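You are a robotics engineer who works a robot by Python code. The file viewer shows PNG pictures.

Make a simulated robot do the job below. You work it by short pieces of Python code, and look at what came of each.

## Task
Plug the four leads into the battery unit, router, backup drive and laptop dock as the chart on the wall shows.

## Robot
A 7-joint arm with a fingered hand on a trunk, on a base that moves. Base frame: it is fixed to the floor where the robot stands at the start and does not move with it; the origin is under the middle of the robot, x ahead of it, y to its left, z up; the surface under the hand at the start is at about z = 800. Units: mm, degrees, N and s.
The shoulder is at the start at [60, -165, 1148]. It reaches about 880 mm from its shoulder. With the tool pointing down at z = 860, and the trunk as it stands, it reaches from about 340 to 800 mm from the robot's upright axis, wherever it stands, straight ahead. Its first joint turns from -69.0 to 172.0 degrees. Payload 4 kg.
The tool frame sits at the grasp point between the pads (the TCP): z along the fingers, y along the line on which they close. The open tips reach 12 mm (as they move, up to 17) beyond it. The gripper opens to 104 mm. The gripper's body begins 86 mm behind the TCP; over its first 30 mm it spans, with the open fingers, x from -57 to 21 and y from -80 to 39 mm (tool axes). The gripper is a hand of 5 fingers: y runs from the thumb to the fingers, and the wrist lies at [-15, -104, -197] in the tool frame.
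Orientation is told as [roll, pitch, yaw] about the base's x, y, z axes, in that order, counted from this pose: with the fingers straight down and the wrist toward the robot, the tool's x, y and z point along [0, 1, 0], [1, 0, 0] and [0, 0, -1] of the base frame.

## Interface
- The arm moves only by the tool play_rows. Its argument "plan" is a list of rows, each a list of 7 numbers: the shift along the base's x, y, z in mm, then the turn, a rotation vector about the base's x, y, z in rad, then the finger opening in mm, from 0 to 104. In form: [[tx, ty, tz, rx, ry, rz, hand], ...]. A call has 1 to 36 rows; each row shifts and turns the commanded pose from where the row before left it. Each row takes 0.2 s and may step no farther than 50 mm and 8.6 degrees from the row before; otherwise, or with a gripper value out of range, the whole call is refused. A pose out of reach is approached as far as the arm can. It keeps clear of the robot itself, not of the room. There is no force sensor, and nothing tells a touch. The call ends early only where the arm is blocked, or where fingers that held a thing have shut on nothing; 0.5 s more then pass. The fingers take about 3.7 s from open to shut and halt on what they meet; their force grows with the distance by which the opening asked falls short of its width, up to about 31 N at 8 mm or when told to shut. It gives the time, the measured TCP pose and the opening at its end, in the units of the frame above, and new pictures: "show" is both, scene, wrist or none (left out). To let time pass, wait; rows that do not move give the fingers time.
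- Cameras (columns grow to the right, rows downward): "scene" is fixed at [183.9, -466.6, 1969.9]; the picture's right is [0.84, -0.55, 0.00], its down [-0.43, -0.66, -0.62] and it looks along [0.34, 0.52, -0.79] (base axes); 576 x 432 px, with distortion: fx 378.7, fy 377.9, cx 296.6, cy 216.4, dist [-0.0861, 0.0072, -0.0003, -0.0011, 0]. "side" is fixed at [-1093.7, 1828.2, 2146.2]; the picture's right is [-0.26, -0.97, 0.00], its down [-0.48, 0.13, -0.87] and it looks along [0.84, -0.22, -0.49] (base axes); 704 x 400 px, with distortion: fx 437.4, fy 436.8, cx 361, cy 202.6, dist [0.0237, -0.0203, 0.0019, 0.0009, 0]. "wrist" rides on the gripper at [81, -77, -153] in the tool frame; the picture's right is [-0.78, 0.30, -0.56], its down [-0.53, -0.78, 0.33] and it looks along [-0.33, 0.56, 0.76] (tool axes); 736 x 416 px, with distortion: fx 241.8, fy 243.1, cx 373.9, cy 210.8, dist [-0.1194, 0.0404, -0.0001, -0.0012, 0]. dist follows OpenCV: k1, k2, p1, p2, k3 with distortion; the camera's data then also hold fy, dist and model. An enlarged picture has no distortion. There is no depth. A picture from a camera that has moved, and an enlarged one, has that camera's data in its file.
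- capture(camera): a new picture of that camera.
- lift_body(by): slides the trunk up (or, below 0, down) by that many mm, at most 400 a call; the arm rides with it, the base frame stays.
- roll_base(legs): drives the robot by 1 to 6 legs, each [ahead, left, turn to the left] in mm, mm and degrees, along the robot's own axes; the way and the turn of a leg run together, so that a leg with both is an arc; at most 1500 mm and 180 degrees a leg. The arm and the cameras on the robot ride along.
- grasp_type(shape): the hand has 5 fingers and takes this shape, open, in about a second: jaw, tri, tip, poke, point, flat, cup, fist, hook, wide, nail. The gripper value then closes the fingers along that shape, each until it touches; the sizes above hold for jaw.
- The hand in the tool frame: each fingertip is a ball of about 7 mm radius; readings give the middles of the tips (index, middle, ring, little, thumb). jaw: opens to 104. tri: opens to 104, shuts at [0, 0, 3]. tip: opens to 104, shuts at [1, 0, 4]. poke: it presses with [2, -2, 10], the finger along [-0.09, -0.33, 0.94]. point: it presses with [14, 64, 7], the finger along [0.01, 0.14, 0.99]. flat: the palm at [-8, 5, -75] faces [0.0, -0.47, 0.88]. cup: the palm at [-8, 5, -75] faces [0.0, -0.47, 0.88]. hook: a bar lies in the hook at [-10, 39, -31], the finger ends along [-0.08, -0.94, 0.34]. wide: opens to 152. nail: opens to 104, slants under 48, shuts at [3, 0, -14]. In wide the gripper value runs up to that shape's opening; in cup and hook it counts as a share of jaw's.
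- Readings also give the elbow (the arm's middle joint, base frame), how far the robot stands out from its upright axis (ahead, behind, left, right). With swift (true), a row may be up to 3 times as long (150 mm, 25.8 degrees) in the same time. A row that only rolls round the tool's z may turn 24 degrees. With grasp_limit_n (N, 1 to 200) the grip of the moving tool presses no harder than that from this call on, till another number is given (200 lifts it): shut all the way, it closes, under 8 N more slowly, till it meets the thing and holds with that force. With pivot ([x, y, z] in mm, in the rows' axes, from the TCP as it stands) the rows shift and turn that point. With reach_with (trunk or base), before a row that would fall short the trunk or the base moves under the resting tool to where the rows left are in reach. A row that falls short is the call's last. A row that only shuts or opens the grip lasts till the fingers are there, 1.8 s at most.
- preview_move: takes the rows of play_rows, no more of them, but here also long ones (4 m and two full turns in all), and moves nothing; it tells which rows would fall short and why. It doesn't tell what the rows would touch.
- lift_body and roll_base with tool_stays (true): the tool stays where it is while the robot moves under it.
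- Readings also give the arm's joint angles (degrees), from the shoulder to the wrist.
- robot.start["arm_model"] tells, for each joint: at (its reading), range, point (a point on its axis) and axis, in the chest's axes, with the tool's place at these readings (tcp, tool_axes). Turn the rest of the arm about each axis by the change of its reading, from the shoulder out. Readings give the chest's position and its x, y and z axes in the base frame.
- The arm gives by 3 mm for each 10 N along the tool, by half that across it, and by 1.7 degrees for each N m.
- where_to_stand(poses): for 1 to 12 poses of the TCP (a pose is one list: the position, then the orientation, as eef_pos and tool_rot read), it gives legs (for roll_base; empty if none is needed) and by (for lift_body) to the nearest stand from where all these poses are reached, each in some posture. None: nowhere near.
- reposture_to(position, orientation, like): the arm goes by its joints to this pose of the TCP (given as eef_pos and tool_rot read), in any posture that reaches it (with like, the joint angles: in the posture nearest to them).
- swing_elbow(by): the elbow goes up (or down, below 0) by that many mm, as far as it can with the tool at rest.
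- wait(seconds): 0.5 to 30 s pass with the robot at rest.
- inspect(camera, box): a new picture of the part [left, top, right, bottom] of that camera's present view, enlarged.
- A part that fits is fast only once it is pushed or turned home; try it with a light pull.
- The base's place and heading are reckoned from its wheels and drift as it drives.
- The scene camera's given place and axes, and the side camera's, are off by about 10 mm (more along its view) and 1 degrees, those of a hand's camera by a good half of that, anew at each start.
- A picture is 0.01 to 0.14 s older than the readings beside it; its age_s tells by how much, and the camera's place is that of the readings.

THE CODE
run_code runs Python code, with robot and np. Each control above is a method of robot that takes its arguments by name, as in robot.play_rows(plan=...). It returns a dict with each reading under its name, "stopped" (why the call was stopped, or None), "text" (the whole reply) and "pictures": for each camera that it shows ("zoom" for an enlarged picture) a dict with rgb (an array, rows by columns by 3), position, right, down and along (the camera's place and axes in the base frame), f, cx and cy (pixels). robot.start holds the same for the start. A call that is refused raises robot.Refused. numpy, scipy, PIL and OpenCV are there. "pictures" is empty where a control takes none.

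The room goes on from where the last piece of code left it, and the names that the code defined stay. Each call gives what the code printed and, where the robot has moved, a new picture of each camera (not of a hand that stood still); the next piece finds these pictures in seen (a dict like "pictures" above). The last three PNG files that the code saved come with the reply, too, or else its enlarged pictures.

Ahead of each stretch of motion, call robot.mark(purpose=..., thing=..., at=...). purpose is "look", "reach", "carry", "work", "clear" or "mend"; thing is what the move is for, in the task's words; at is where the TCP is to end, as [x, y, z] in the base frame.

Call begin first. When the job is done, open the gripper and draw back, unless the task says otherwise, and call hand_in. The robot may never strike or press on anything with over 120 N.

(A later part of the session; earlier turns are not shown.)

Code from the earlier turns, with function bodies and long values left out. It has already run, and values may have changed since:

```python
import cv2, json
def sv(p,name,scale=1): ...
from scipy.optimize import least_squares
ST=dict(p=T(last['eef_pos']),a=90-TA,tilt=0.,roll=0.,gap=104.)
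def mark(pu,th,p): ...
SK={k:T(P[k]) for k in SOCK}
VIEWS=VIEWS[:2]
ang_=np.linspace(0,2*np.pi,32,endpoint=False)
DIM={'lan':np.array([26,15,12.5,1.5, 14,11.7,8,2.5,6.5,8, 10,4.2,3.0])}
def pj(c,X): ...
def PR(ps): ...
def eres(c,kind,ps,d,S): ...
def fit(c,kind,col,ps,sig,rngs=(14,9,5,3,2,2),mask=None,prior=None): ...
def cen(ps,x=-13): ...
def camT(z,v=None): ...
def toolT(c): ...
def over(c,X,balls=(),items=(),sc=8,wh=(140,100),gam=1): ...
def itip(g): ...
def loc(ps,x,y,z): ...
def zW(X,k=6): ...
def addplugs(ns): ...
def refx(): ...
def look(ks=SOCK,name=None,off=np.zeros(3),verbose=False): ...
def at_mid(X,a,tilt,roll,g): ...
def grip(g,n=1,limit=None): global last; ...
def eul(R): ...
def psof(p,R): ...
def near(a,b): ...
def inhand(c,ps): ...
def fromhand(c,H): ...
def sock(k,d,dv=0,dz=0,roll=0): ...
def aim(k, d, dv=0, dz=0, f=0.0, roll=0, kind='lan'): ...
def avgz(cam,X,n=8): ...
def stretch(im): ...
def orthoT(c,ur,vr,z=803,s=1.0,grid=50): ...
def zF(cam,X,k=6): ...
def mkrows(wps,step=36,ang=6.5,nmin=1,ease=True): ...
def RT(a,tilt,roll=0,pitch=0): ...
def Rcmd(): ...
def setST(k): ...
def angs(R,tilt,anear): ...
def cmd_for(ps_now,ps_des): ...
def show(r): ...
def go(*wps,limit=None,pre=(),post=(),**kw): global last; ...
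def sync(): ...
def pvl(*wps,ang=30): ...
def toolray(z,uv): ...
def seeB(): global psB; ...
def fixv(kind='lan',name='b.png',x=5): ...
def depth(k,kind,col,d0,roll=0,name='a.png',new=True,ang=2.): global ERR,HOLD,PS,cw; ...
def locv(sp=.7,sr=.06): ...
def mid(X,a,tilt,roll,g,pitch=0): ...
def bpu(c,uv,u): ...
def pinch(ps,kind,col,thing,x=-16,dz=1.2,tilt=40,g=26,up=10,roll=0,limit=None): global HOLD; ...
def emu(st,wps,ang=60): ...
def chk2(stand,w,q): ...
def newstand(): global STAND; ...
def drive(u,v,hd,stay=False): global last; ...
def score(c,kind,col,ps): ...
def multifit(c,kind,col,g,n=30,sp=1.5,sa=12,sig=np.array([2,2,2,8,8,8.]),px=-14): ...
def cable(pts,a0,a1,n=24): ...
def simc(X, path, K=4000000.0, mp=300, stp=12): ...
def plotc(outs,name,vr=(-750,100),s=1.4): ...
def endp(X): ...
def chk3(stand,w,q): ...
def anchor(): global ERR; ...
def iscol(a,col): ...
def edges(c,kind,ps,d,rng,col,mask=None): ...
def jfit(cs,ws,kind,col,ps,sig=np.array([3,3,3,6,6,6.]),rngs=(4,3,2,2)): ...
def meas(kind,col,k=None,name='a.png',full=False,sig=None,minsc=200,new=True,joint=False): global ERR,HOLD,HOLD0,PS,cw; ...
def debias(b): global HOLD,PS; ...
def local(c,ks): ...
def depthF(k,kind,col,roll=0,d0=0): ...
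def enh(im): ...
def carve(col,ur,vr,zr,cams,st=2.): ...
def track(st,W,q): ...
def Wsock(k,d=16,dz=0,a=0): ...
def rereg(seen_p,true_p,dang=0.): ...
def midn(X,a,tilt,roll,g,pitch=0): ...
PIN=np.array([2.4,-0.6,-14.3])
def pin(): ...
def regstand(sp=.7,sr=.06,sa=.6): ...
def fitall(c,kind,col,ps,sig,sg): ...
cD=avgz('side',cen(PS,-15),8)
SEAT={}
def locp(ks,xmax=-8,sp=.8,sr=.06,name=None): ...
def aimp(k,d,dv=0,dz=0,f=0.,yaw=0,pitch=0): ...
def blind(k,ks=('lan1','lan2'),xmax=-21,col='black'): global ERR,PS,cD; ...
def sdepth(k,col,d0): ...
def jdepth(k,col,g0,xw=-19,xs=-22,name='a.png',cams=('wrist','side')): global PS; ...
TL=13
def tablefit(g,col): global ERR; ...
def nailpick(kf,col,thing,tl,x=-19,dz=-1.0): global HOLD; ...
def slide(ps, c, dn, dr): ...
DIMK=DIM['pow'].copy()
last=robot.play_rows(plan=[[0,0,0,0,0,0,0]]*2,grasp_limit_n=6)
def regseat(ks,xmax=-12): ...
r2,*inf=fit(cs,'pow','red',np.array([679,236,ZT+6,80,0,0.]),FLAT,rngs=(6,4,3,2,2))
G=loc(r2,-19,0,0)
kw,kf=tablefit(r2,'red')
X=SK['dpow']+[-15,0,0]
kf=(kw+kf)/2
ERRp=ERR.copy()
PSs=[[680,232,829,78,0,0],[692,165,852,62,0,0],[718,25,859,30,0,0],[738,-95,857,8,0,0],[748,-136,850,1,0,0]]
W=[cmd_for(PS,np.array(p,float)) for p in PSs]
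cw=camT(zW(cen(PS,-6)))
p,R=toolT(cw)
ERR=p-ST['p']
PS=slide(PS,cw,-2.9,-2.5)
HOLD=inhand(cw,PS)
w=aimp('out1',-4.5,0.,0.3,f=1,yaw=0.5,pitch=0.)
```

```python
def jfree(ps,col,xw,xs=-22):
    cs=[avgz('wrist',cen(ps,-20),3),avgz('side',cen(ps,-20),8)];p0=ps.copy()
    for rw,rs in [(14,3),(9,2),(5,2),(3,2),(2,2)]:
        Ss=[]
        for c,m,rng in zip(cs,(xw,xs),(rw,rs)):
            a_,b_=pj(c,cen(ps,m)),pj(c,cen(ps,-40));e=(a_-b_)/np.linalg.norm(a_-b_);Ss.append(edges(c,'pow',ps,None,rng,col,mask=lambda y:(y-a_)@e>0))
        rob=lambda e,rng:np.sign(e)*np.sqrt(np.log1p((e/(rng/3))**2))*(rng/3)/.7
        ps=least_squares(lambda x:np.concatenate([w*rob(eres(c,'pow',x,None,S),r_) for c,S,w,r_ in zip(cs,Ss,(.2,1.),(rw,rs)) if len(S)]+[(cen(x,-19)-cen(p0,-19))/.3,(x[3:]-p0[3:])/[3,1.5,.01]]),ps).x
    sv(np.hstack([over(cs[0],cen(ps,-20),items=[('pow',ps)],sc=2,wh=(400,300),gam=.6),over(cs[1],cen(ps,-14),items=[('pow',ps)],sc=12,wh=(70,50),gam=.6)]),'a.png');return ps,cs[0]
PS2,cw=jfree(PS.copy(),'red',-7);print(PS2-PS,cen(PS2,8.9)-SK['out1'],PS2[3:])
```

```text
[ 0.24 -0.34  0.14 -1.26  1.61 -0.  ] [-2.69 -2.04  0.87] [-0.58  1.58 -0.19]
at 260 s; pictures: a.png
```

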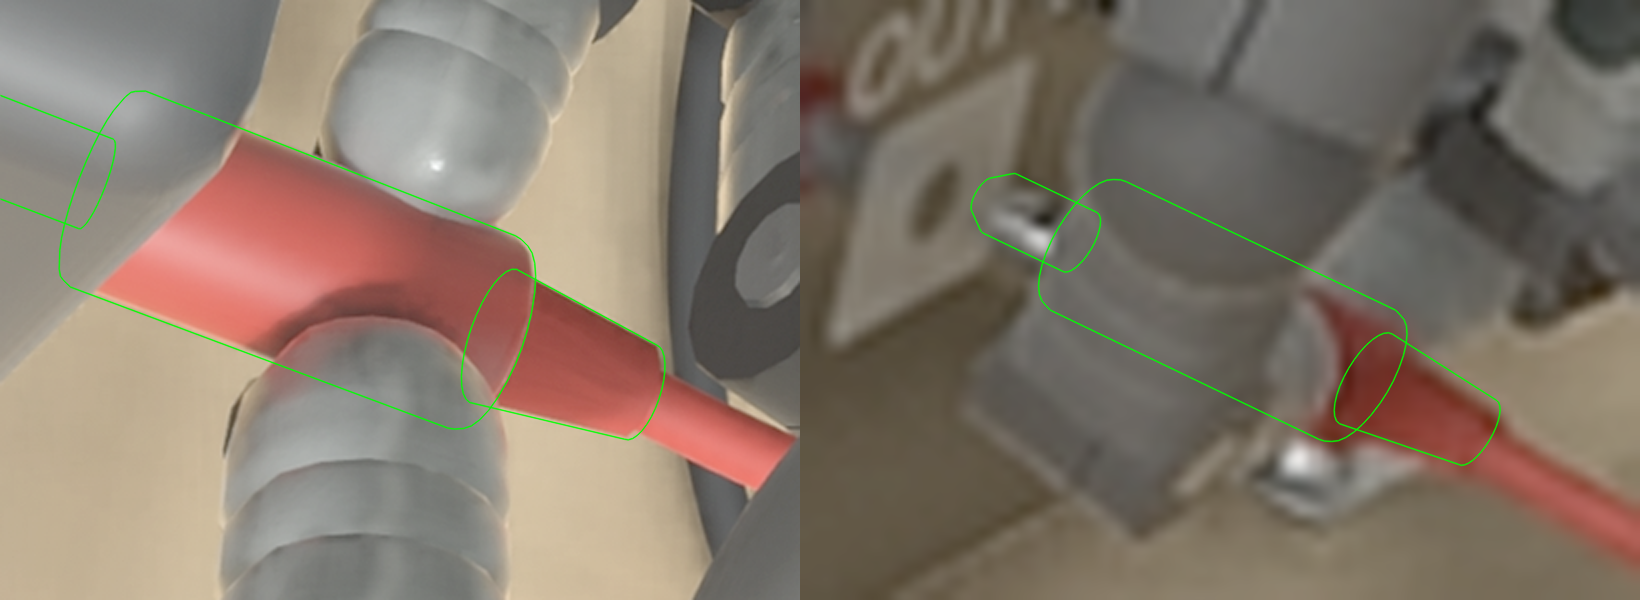

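```python
PS=PS2;HOLD=inhand(cw,PS)
w=aimp('out1',1.5,0.2,0.6,f=.7,yaw=0,pitch=0);ERR0=ERR.copy()
W=[aimp('out1',-1.0,0.2,0.6,f=.7,yaw=0,pitch=0),w,dict(p=w['p']+[5,0.5,-0.2])]
mark('work','red lead plug into battery OUT 1',W[-1]['p'])
go(*W,step=2.0,limit=11)
blind('out1',ks=['lan2'],xmax=-26)
x=jdepth('out1','red',[-5.5,0,0],xw=-16,xs=-22,name='c.png')
```

```text
t 262.0 stop None | tcpT [ 792.37 -137.46  830.1 ] err [-3.72 -0.63 -1.97] rerr [-0.04  0.29 -0.61] gap 5.2 
  q [33.4, 21.6, -4.5, 71.3, -19.4, -109.0, 110.8] elbow [ 453. -143.  957.] chest z 1213.2 tips [3.7, 7.6, -14.1] [3.1, -12.9, -14.5]

  locp [-0.35  0.3  -0.42  0.02  0.   -0.01] [22] 0.28
  tip-socket [ 3.37  0.67 -0.24] [-0.67  0.36 -0.27] ERR [-2.33 -1.9   0.2 ]
out1 shoulder,yaw,pitch,dv,dz [-7.85 -3.51  2.13 -0.09  0.03] [96, 8]
at 262 s; pictures: scene, wrist, side, a.png, b.png, c.png
```

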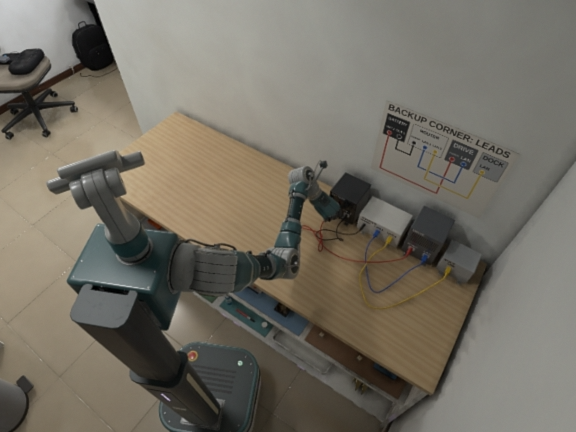

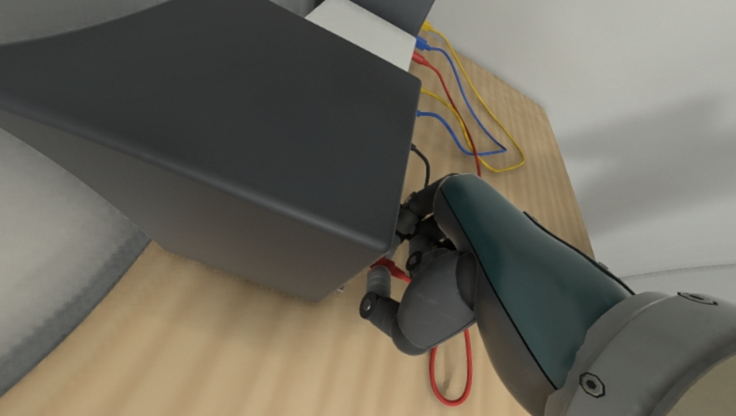

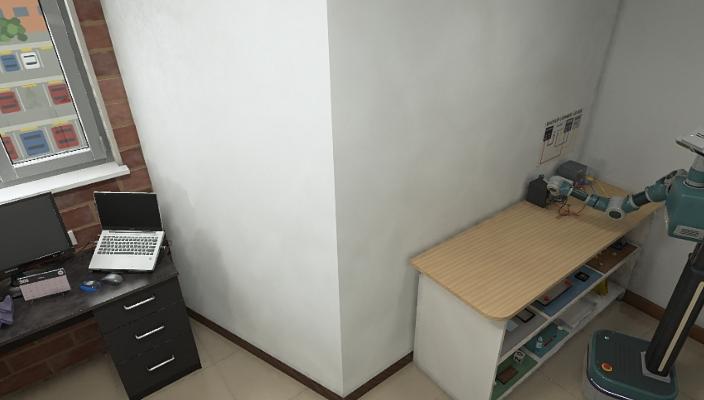

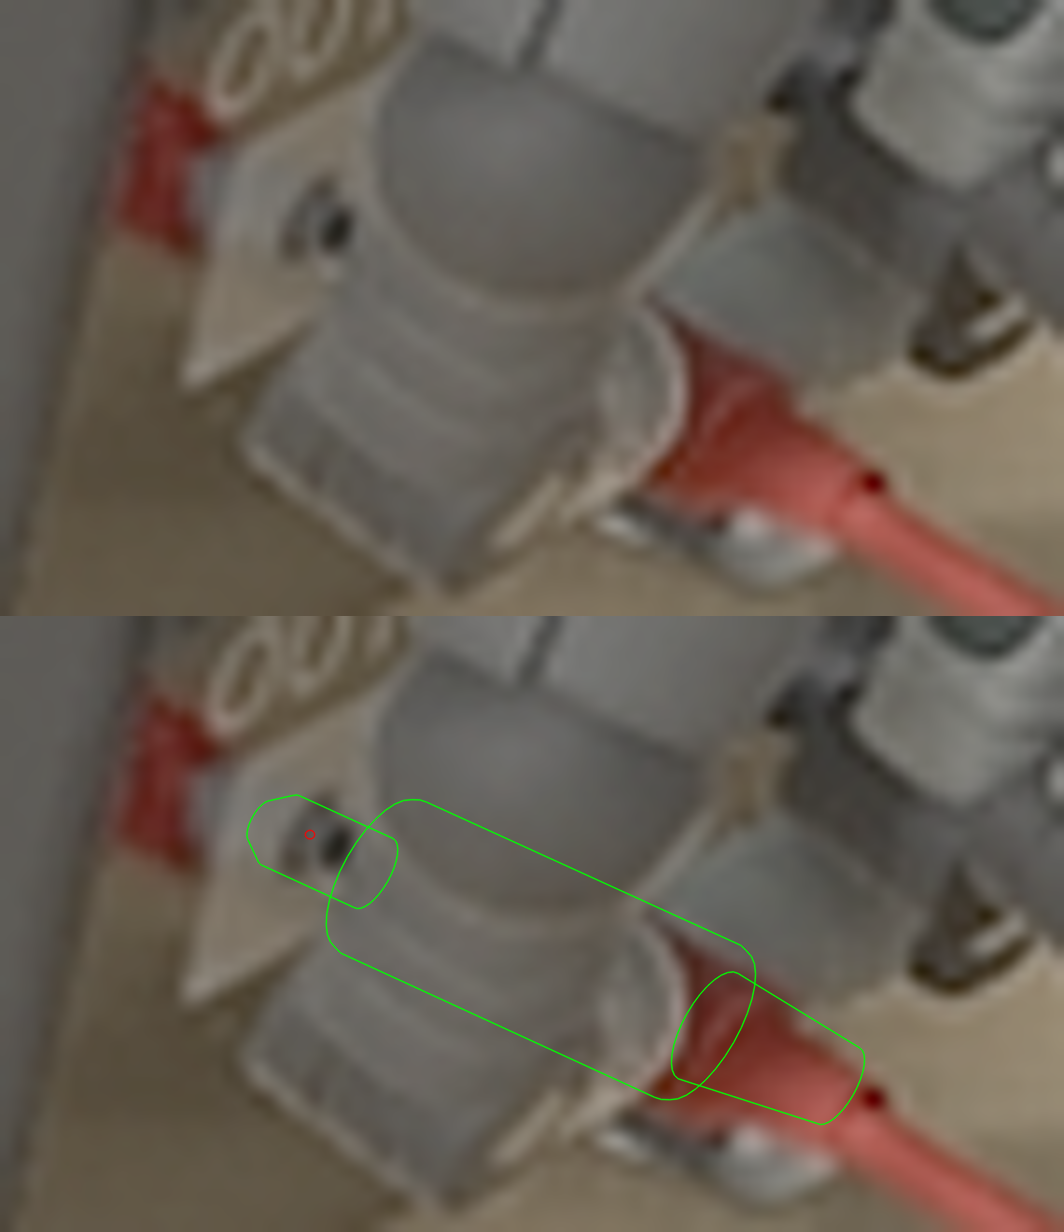

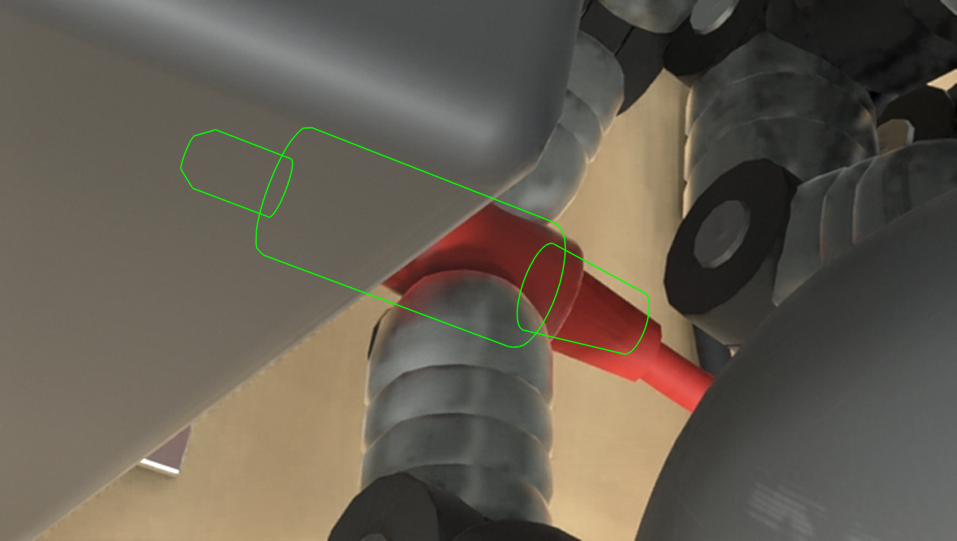

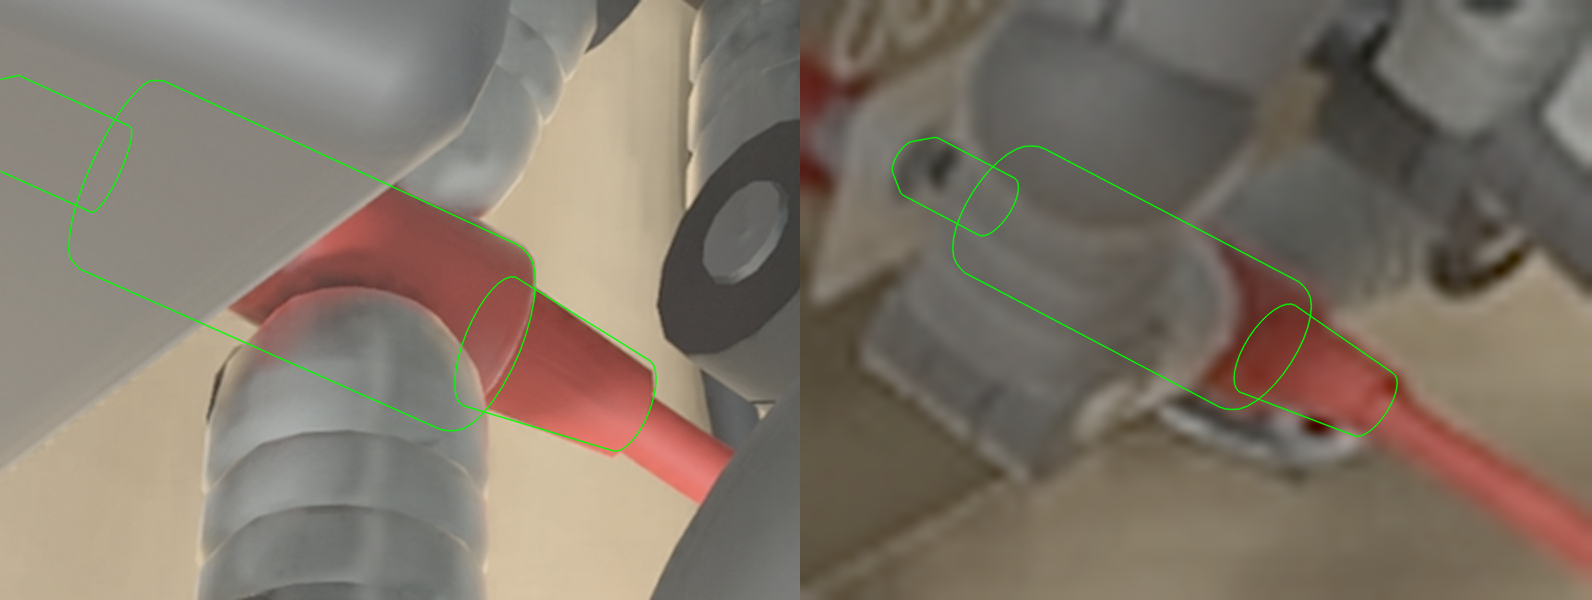

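```python
X=SK['out1']+[-12,0,0]
cS=avgz('side',X,10);cC=avgz('scene',X,6);cW=avgz('wrist',cen(PS,-20),3)
sv(np.vstack([over(cS,X,sc=14,wh=(76,44),gam=.6),over(cS,X,items=[('pow',PS)],balls=[(SK['out1'],.3)],sc=14,wh=(76,44),gam=.6)]),'a.png')
sv(over(cC,X+[0,-15,0],items=[('pow',PS)],sc=4,wh=(260,220),gam=.6),'b.png')
sv(np.array(robot.capture(camera='wrist')['pictures']['wrist']['rgb']),'c.png')
print(last['fingertips'], last['text'][:900])
```

```text
[[3.7, 7.6, -14.1], [-9.0, -2.1, -57.7], [-25.2, -4.9, -66.0], [-36.8, -6.5, -71.3], [3.1, -12.9, -14.5]] t: 262.0
eef_pos: [795.9, 211.5, 830.1]
tool_rot: [12.6, -0.2, -70.2]
finger_gap: 5.2
shape: nail
fingertips: [[3.7, 7.6, -14.1], [-9.0, -2.1, -57.7], [-25.2, -4.9, -66.0], [-36.8, -6.5, -71.3], [3.1, -12.9, -14.5]]
joint angles: [33.4, 21.6, -4.5, 71.3, -19.4, -109.0, 110.8]
elbow: [491.2, 61.1, 957.3]
joints allow a turn about the tool's z of: [80.0, -280.0]
trunk travel left (down, up): [-708.0, 202.0]
robot x, y, heading: [105.5, 46.3, 51.4]
stands out: [615.0, 240.0, 240.0, 480.0]
chest position: [111.6, 43.0, 1213.2]
chest axes: [[0.6219, 0.7831, -0.0009], [-0.7831, 0.6219, 0.0019], [0.0021, -0.0005, 1.0]]
at 262 s; pictures: a.png, b.png, c.png
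```

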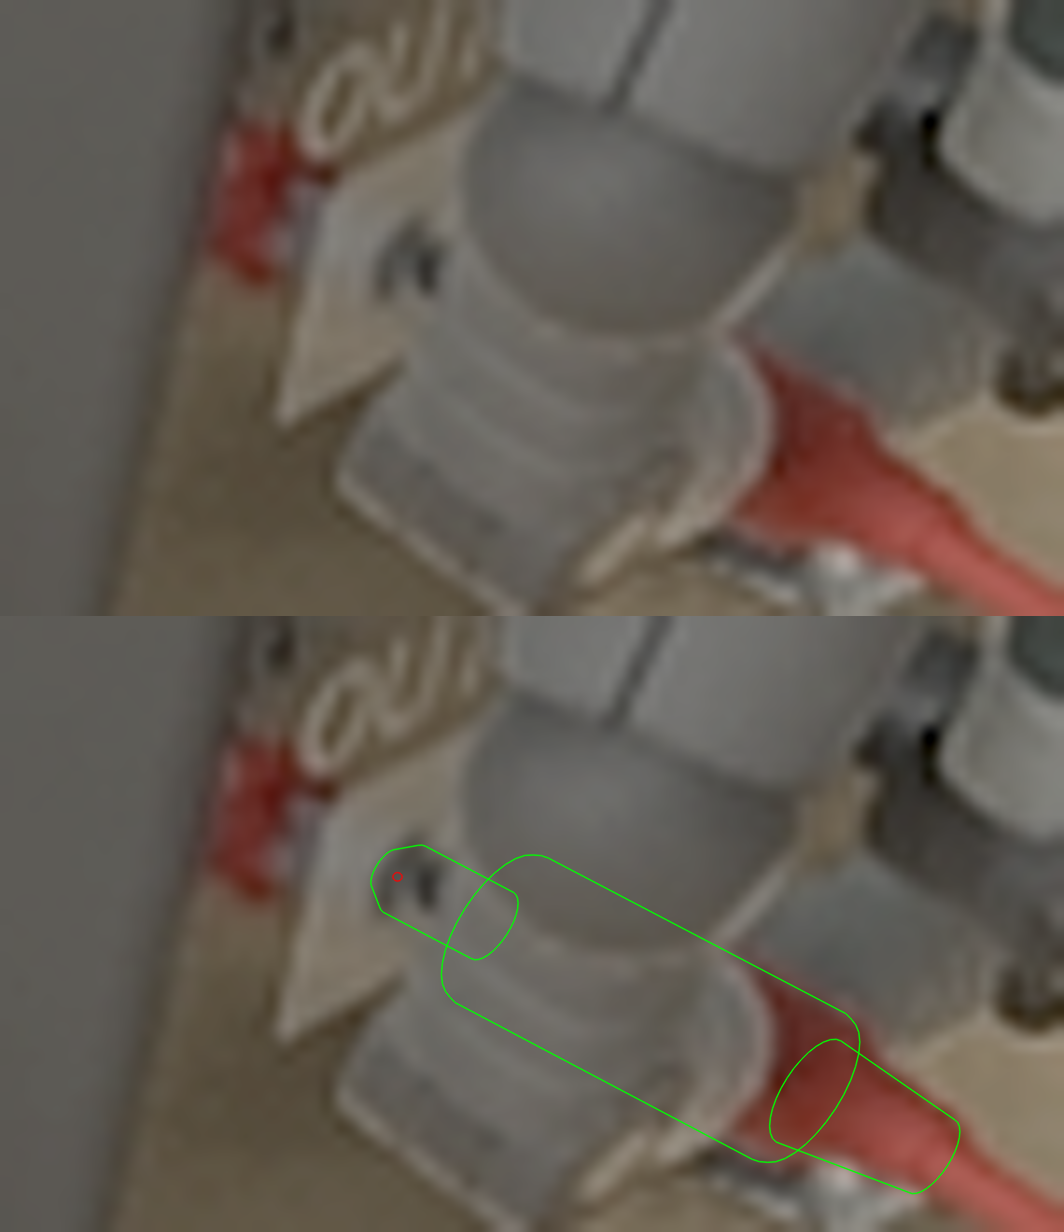

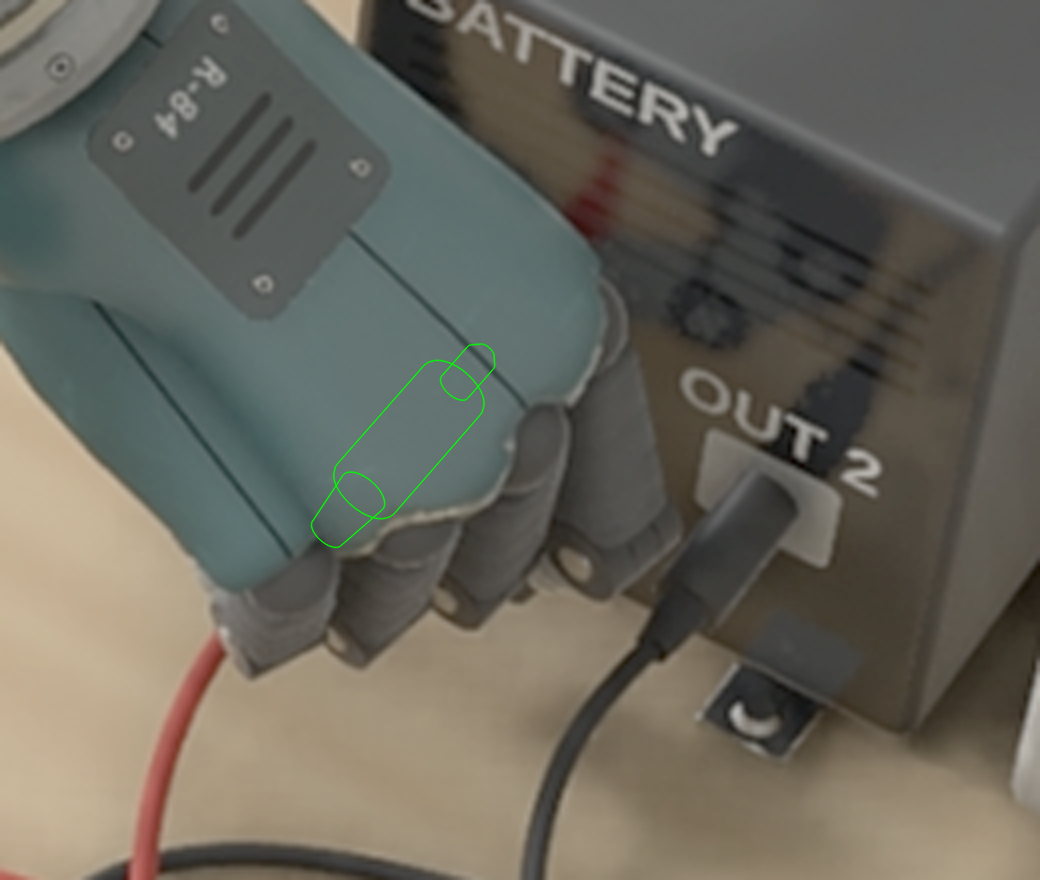

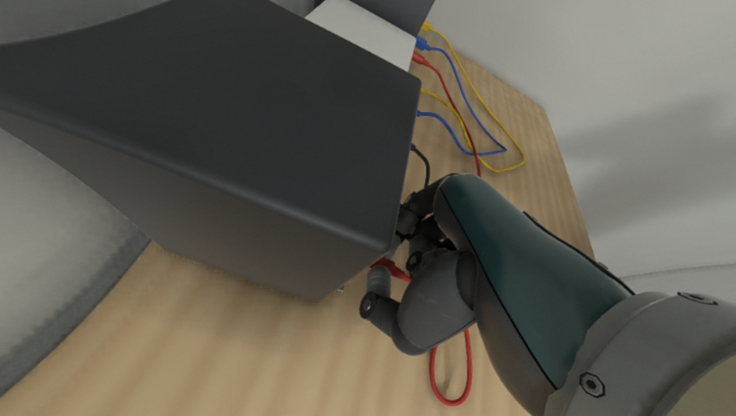

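```python
def jfree2(ps,col,xw,xs=-22,pp=1.0,pa=(6,3,.01),cs=None):
    cs=cs or [avgz('wrist',cen(ps,-20),4),avgz('side',cen(ps,-20),12)];p0=ps.copy()
    for rw,rs in [(14,3),(9,2),(5,2),(3,2),(2,2),(2,2)]:
        Ss=[]
        for c,m,rng in zip(cs,(xw,xs),(rw,rs)):
            a_,b_=pj(c,cen(ps,m)),pj(c,cen(ps,-40));e=(a_-b_)/np.linalg.norm(a_-b_);Ss.append(edges(c,'pow',ps,None,rng,col,mask=lambda y:(y-a_)@e>0))
        rob=lambda e,rng:np.sign(e)*np.sqrt(np.log1p((e/(rng/3))**2))*(rng/3)/.7
        ps=least_squares(lambda x:np.concatenate([w*rob(eres(c,'pow',x,None,S),r_) for c,S,w,r_ in zip(cs,Ss,(.3,1.),(rw,rs)) if len(S)]+[(cen(x,-19)-cen(p0,-19))/pp,(x[3:]-p0[3:])/np.array(pa)]),ps).x
    return ps,cs
ps,cs=jfree2(PS,'red',-16)
print(ps,'tip-sock',cen(ps,8.9)-SK['out1'],'pinch',cen(ps,-19)-SK['out1'])
sv(np.hstack([over(cs[0],cen(ps,-20),sc=2,wh=(400,400),gam=.6),over(cs[0],cen(ps,-20),items=[('pow',ps)],sc=2,wh=(400,400),gam=.6)]),'a.png')
sv(np.vstack([over(cs[1],cen(ps,-14),sc=14,wh=(76,48),gam=.6),over(cs[1],cen(ps,-14),items=[('pow',ps)],sc=14,wh=(76,48),gam=.6)]),'b.png')
im=over(cs[1],SK['out1'],sc=36,wh=(26,26),gam=1).astype(float);im=np.clip((im-15)*3.5,0,255).astype('u1');sv(im,'c.png')
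p,R=toolT(cs[0]);print('tcp',p,'pinch mid',p+R@np.array([3.4,-2.65,-14.3])-SK['out1'],'PIN',PIN,'HOLD',HOLD, 'pred', fromhand(cs[0],HOLD))
```

```text
[ 810.96 -138.05  845.41   -5.59    1.95    0.  ] tip-sock [ 0.83 -1.64 -0.52] pinch [-26.92   1.08  -1.47]
tcp [ 793.76 -138.73  832.27] pinch mid [-24.77   1.2    0.73] PIN [  2.4  -0.6 -14.3] HOLD (array([21.91, -4.  , -9.12]), array([[ 0.97, -0.08,  0.21],
       [-0.08, -1.  , -0.  ],
       [ 0.21, -0.02, -0.98]])) pred [ 813.45 -136.51  845.94   -0.67    0.36   -0.27]
at 262 s; pictures: a.png, b.png, c.png
```

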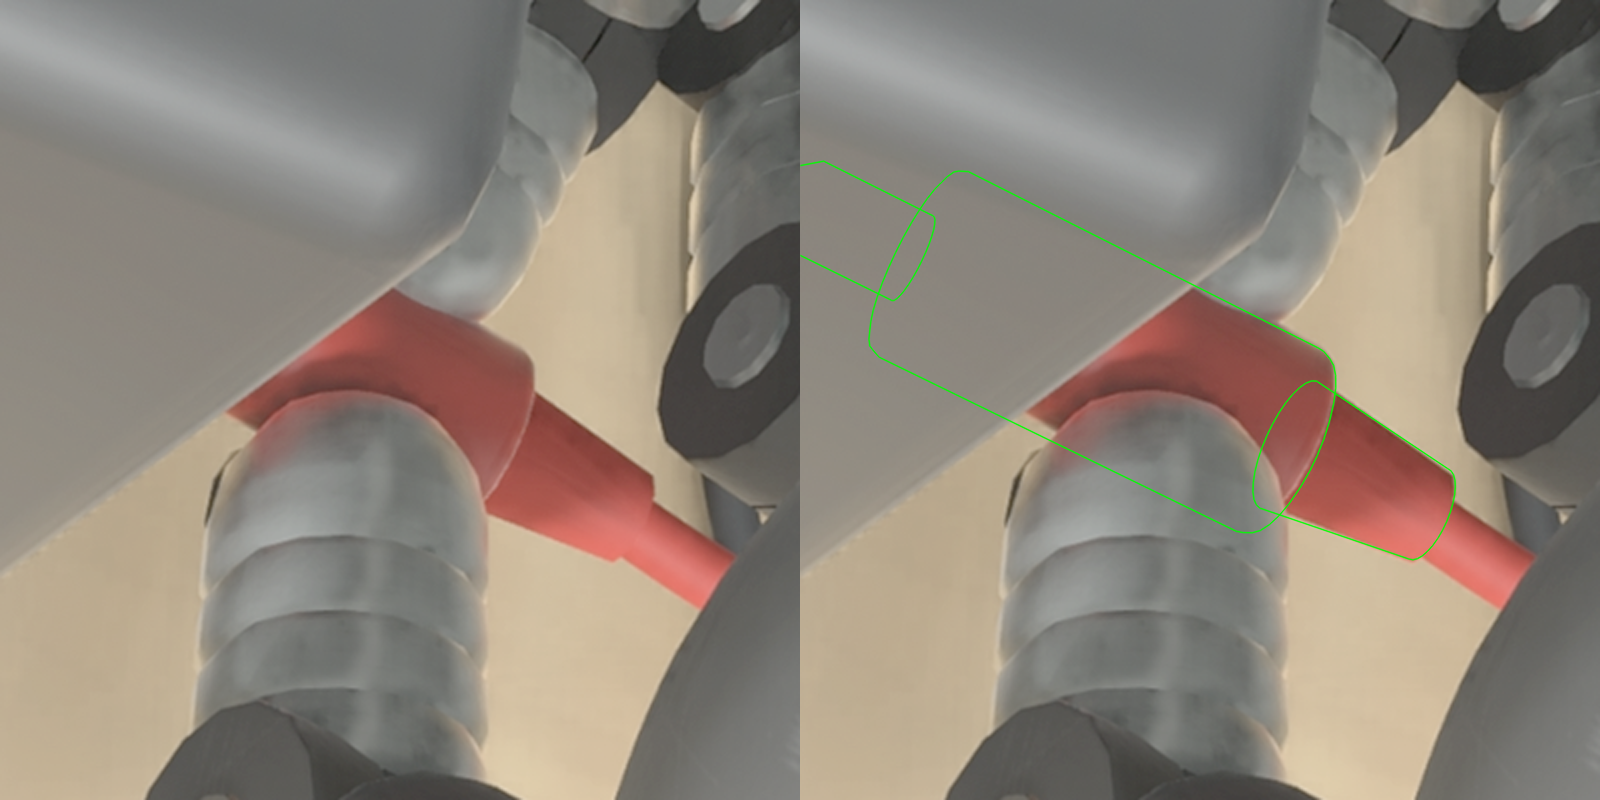

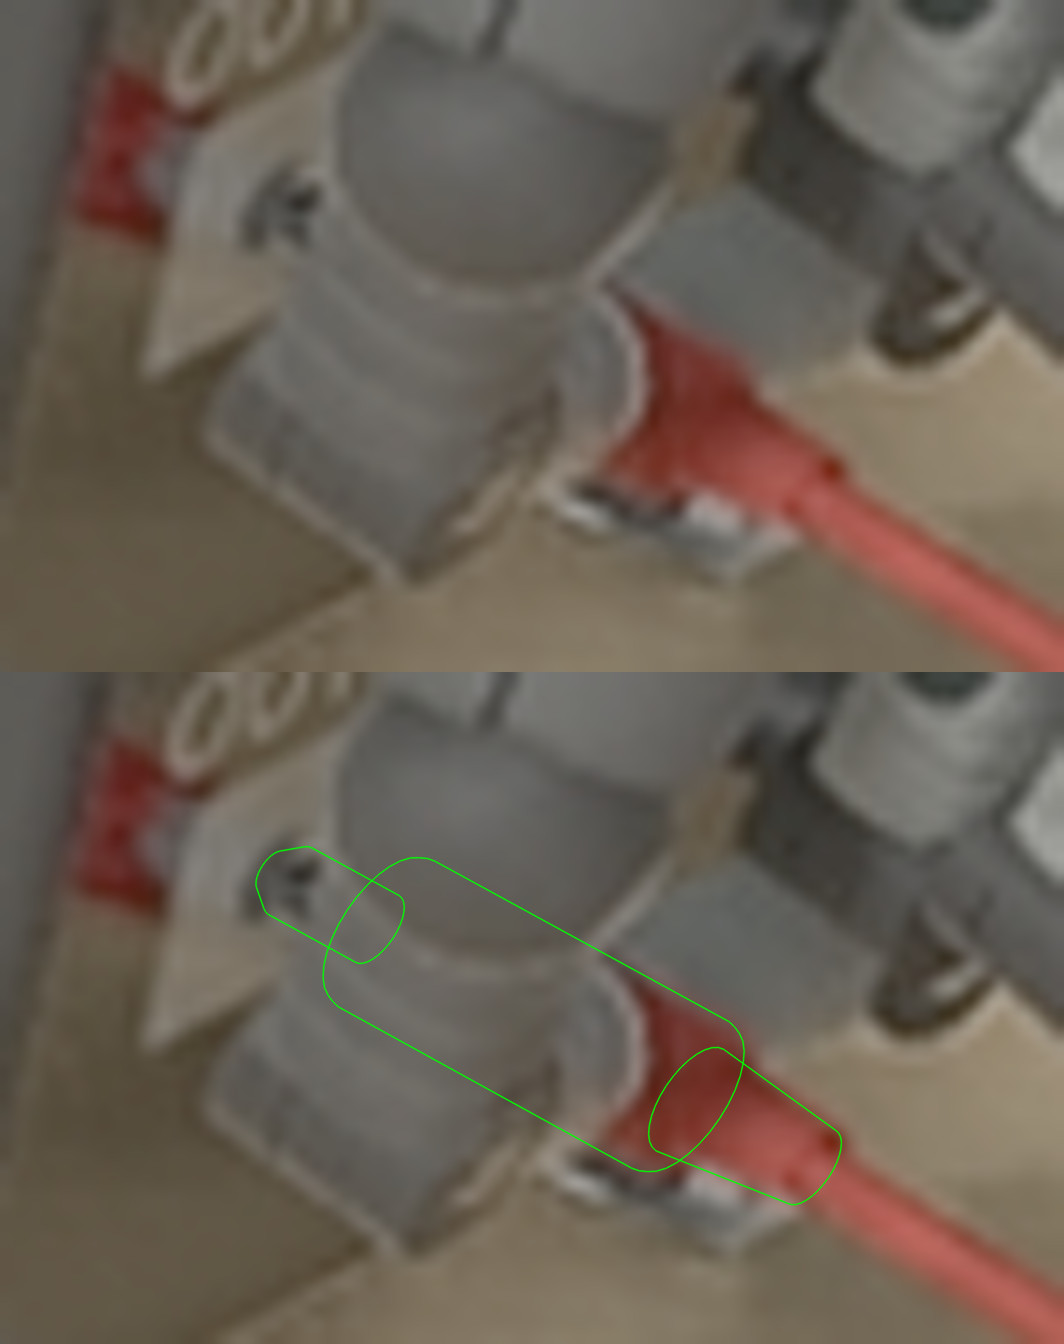

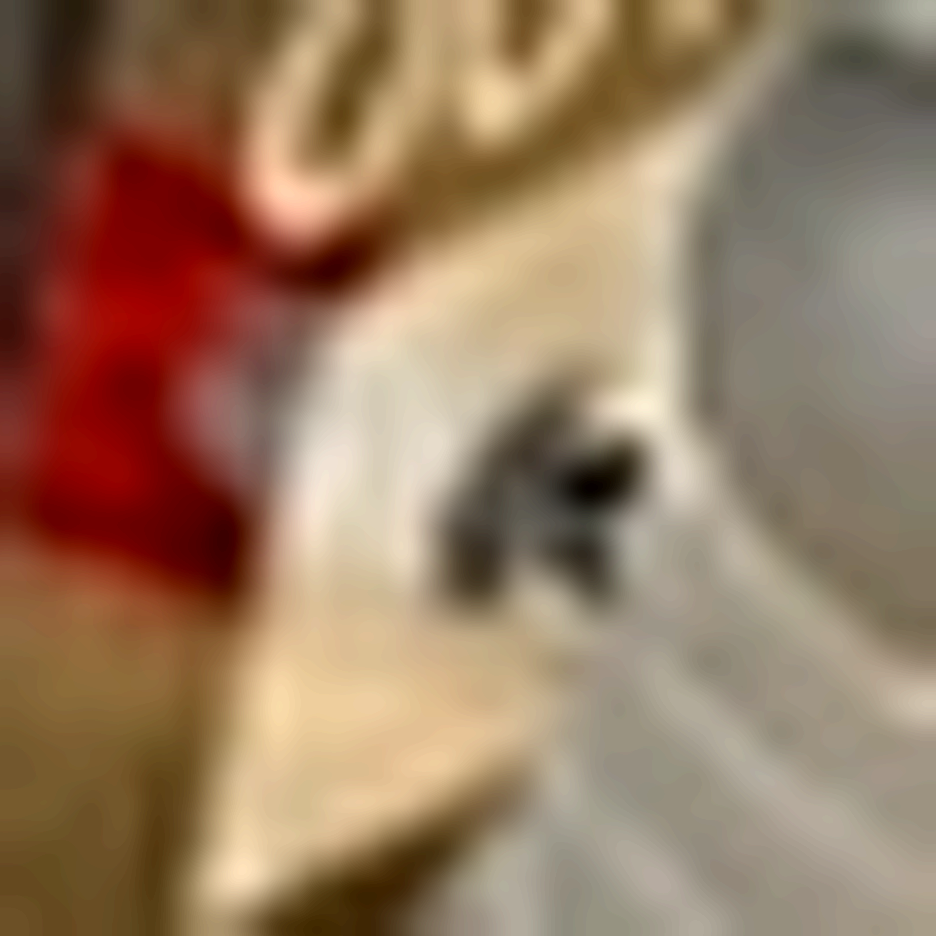

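```python
def big(c,X,items=(),balls=(),sc=26,wh=(30,30)):
    c2=dict(c,rgb=np.clip((c['rgb'].astype(float)-10)*3,0,255).astype('u1'));return over(c2,X,items=items,balls=balls,sc=sc,wh=wh)
d=SK['out1']-cS['o'];print(d/np.linalg.norm(d),np.linalg.norm(d),[pj(cS,SK['out1']+e)-pj(cS,SK['out1']) for e in np.eye(3)])
X=SK['out1']+[-3,0,0]
def supres(X,n=36,sc=26,half=15):
    acc=0;ref=None;rng=np.random.default_rng(0)
    for i in range(n):
        c=zF('side',X+rng.uniform(-40,40,3))
        if ref is None:
            ref=c;u0=pj(ref,X);dd=(X-c['o']);dd/=np.linalg.norm(dd);J=np.array([pj(ref,X+e)-u0 for e in np.eye(3)]).T;Ji=np.linalg.pinv(J)
            g=(np.arange(2*half*sc)+.5)/sc-half;GX,GY=np.meshgrid(g,g)
        u=pj(c,X);A=np.array([pj(c,X+Ji[:,j])-u for j in range(2)]).T
        acc=acc+cv2.remap(c['rgb'].astype('f4'),(u[0]+A[0,0]*GX+A[0,1]*GY).astype('f4'),(u[1]+A[1,0]*GX+A[1,1]*GY).astype('f4'),cv2.INTER_CUBIC)
    return acc/n,(lambda P:((np.atleast_2d(P)-X)@J.T+half)*sc-.5)
im,PP=supres(X)
im=np.clip((im-10)*3,0,255).astype('u1');im2=im.copy()
t=np.linspace(0,2*np.pi,40)
def ring(im,ps,x,r,col):
    R=PR(ps);q=PP(cen(ps,x)+r*(np.cos(t)[:,None]*R[:,1]+np.sin(t)[:,None]*R[:,2]));cv2.polylines(im,[(q*16).astype('i4')],True,col,1,cv2.LINE_AA,4)
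ring(im2,sock('out1',0),0,3.35,(255,0,0))
for x,r_ in [(8.9,1.6),(7.35,2.74),(0,2.74),(0,5.3)]: ring(im2,ps,x,r_,(0,255,0))
sv(np.hstack([im,im2]),'a.png');sv(big(cD,X,balls=[(SK['out1'],.3)]),'b.png')
```

```text
[ 0.39 -0.8  -0.47] 2822.9114551278703 [array([-0.9, -0.4]), array([-0.56,  0.31]), array([ 0.22, -0.86])]
at 262 s; pictures: a.png, b.png
```

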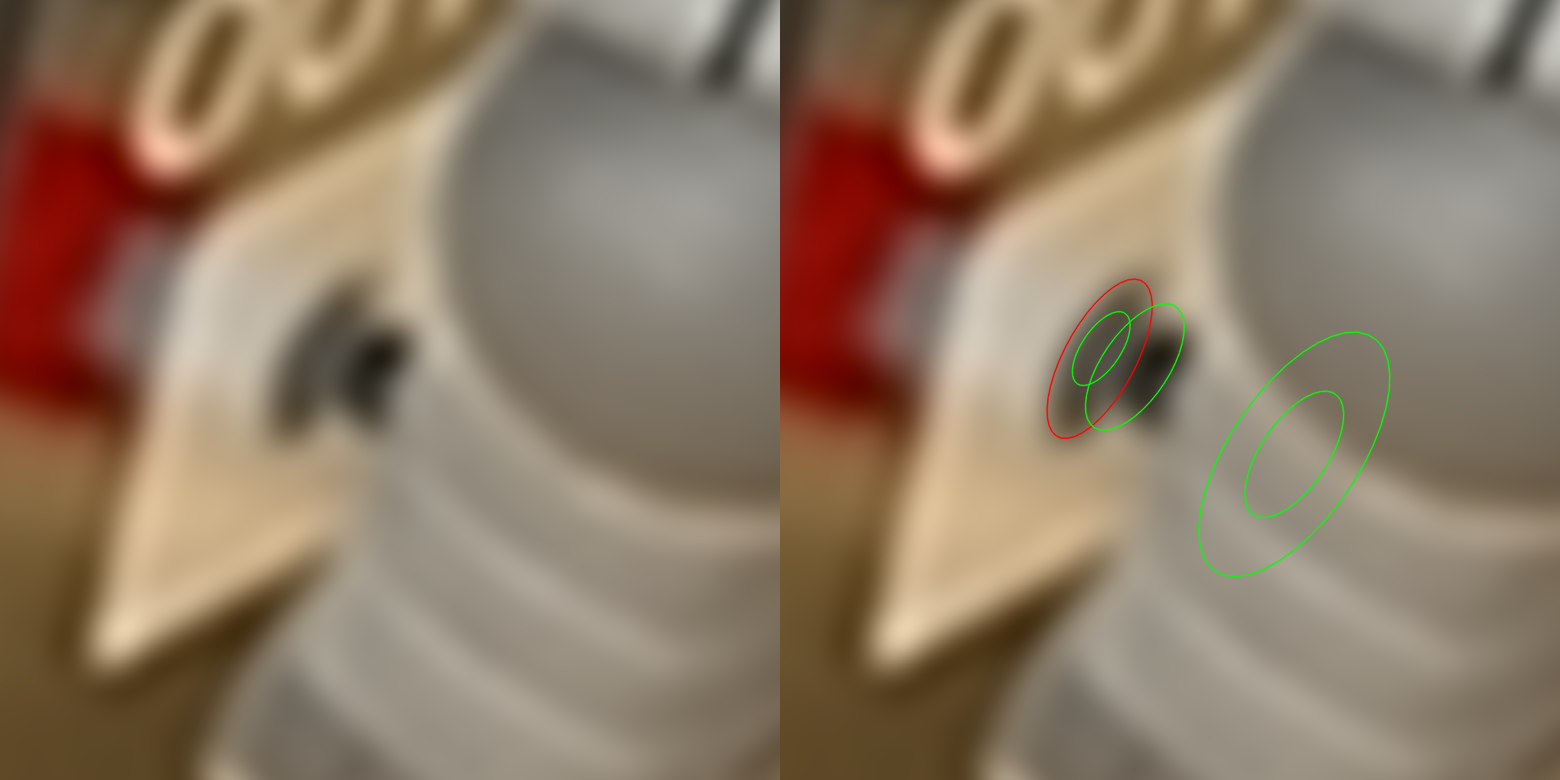

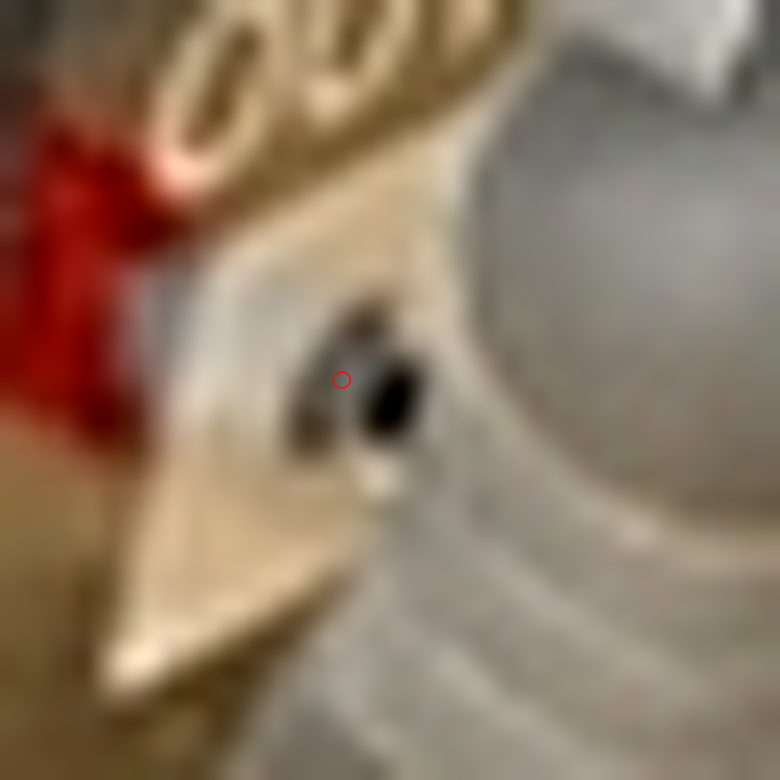

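```python
PS=ps.copy()
w=aimp('out1',-5.4,dv=-0.9,dz=-0.2,f=0.6)
print(w);pvl(w)
mark('mend','red lead plug at battery OUT 1',w['p'])
go(w,step=3,limit=10)
c=camT(robot.capture(camera='wrist')['pictures']['wrist']);p,R=toolT(c);ERR=p-ST['p'];print('ERR',ERR,last['fingertips'][0],last['fingertips'][4])
g=PS.copy();g[3:5]=[-1,.8];g[:3]=SK['out1']+[-8.9,-.5,-.3]
ps,cs=jfree2(g,'red',-16)
print(ps,'tip-sock',cen(ps,8.9)-SK['out1'],'pinch',cen(ps,-19)-SK['out1'],'pred',fromhand(cs[0],HOLD))
def showfit(ps,cs):
    global PP
    sv(np.hstack([over(cs[0],cen(ps,-20),items=[('pow',ps)],sc=2,wh=(400,336),gam=.6),over(cs[1],cen(ps,-14),items=[('pow',ps)],sc=14,wh=(66,48),gam=.6)]),'a.png')
    im,PP=supres(SK['out1']+[-3,0,0],n=24);im=np.clip((im-10)*3,0,255).astype('u1');im2=im.copy()
    ring(im2,sock('out1',0),0,3.35,(255,0,0))
    for x,r_ in [(8.9,1.6),(7.35,2.74),(0,2.74),(0,5.3)]: ring(im2,ps,x,r_,(0,255,0))
    sv(np.hstack([im,im2]),'b.png')
showfit(ps,cs)
```

```text
{'p': array([ 789.63, -137.6 ,  832.92]), 'a': np.float64(-1.5009505213356817), 'pitch': np.float64(-1.2879308650200794), 'roll': np.float64(-0.12023599769676291), 'tilt': np.float64(13.0)}
1 every row is in reach

t 263.9 stop None | tcpT [ 788.74 -137.19  833.6 ] err [-0.88  0.42  0.68] rerr [ 0.02 -0.09 -0.07] gap 4.6 
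  q [31.5, 22.5, -4.5, 75.2, -18.2, -109.2, 107.4] elbow [ 445. -153.  954.] chest z 1213.9 tips [4.5, 7.7, -12.5] [3.5, -13.1, -15.0]
ERR [-0.56  0.89  2.25] [4.5, 7.7, -12.5] [3.5, -13.1, -15.0]
Traceback (most recent call last):
  File "code168", line 8, in <module>
    ps,cs=jfree2(g,'red',-16)
          ~~~~~~^^^^^^^^^^^^^
  File "code166", line 6, in jfree2
    a_,b_=pj(c,cen(ps,m)),pj(c,cen(ps,-40));e=(a_-b_)/np.linalg.norm(a_-b_);Ss.append(edges(c,'pow',ps,None,rng,col,mask=lambda y:(y-a_)@e>0))
                                                                                      ~~~~~^^^^^^^^^^^^^^^^^^^^^^^^^^^^^^^^^^^^^^^^^^^^^^^^^^
  File "code69", line 9, in edges
    parts=model(kind,d);R=PR(ps);U=[pj(c,p@R.T+ps[:3]).astype('f4') for p in parts]
  File "code19", line 16, in model
    body=np.vstack([ring(-r+r*np.sin(a),D/2-r+r*np.cos(a)) for a in np.linspace(0,np.pi/2,3)]+[ring(-L+r-r*np.sin(a),D/2-r+r*np.cos(a)) for a in np.linspace(0,np.pi/2,3)])
                    ~~~~^^^^^^^^^^^^^^^^^^^^^^^^^^^^^^^^^^
TypeError: ring() missing 3 required positional arguments: 'x', 'r', and 'col'
at 264 s; pictures: scene, wrist, side, 2166_zoom.png, 2167_zoom.png, 2168_zoom.png
```

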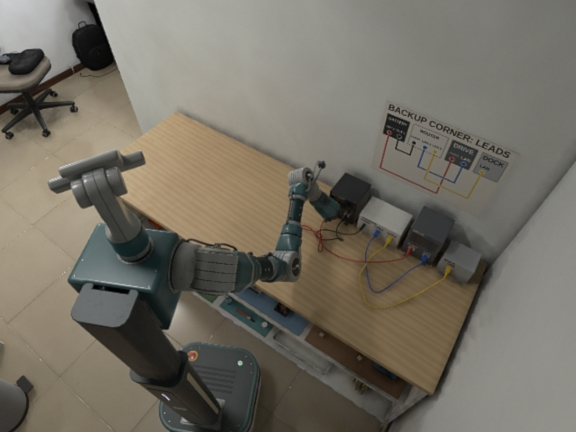

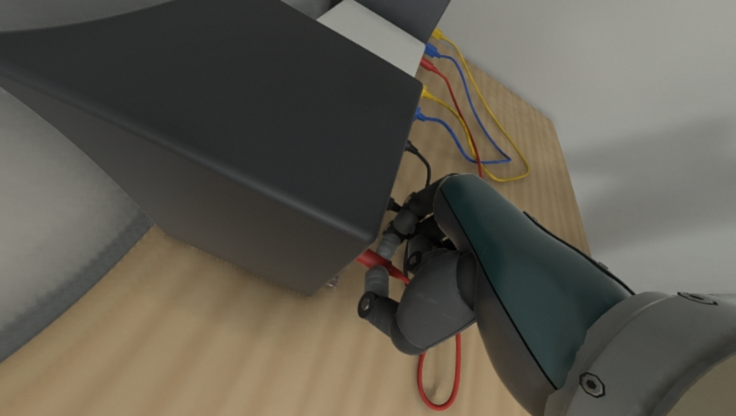

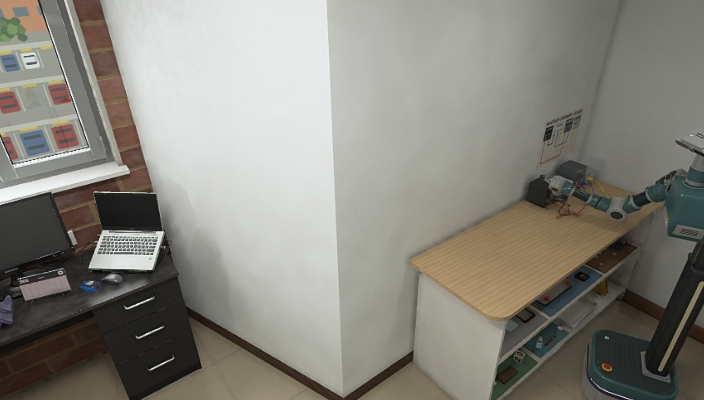

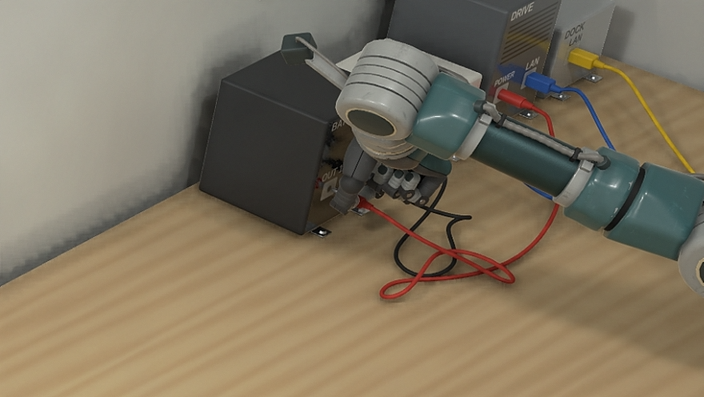

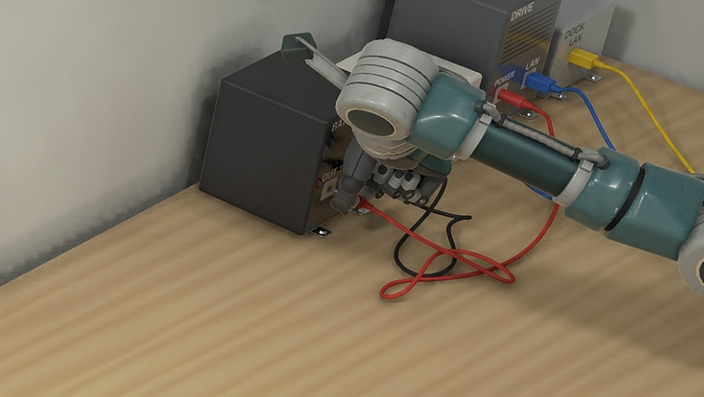

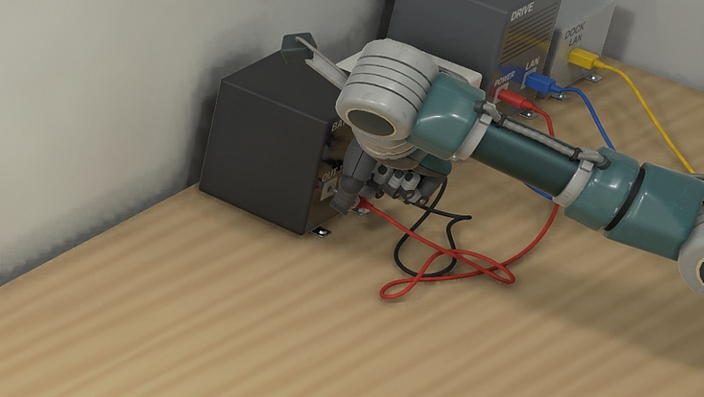

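```python
dring=ring
def ring(x,r): return np.c_[np.full(32,x),r*np.cos(ang_),r*np.sin(ang_)]
def showfit(ps,cs):
    global PP
    sv(np.hstack([over(cs[0],cen(ps,-20),items=[('pow',ps)],sc=2,wh=(400,336),gam=.6),over(cs[1],cen(ps,-14),items=[('pow',ps)],sc=14,wh=(66,48),gam=.6)]),'a.png')
    im,PP=supres(SK['out1']+[-3,0,0],n=24);im=np.clip((im-10)*3,0,255).astype('u1');im2=im.copy()
    dring(im2,sock('out1',0),0,3.35,(255,0,0))
    for x,r_ in [(8.9,1.6),(7.35,2.74),(0,2.74),(0,5.3)]: dring(im2,ps,x,r_,(0,255,0))
    sv(np.hstack([im,im2]),'b.png')
print([v.get('d') for v in VIEWS[-3:]],list(SEAT))
blind('out1',ks=['lan2'],xmax=-26)
ps,cs=jfree2(PS,'red',-10)
print(ps,'tip-sock',cen(ps,8.9)-SK['out1'],'pinch',cen(ps,-19)-SK['out1'],'pred',fromhand(cs[0],HOLD))
showfit(ps,cs)
```

```text
[array([ 0.85,  0.19,  1.07, -0.01, -0.02,  0.01]), array([-0.75, -0.73,  0.84, -0.02,  0.01, -0.01]), array([-0.35,  0.3 , -0.42,  0.02,  0.  , -0.01])] ['lan1', 'lan2', 'dlan', 'rpow', 'klan', 'out2']

  locp [ 0.02 -0.24  0.46 -0.02  0.    0.  ] [39] 0.02
  tip-socket [-1.33  4.24  2.75] [ 3.12 -0.44 -0.08] ERR [-0.54  0.59  2.73]
[ 808.88 -135.92  848.69   -4.92   -0.56   -0.08] tip-sock [-1.24  0.59  2.37] pinch [-29.04   2.98   2.64] pred [ 808.77 -133.53  849.06    3.12   -0.44   -0.08]
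at 264 s; pictures: c.png, a.png, b.png
```

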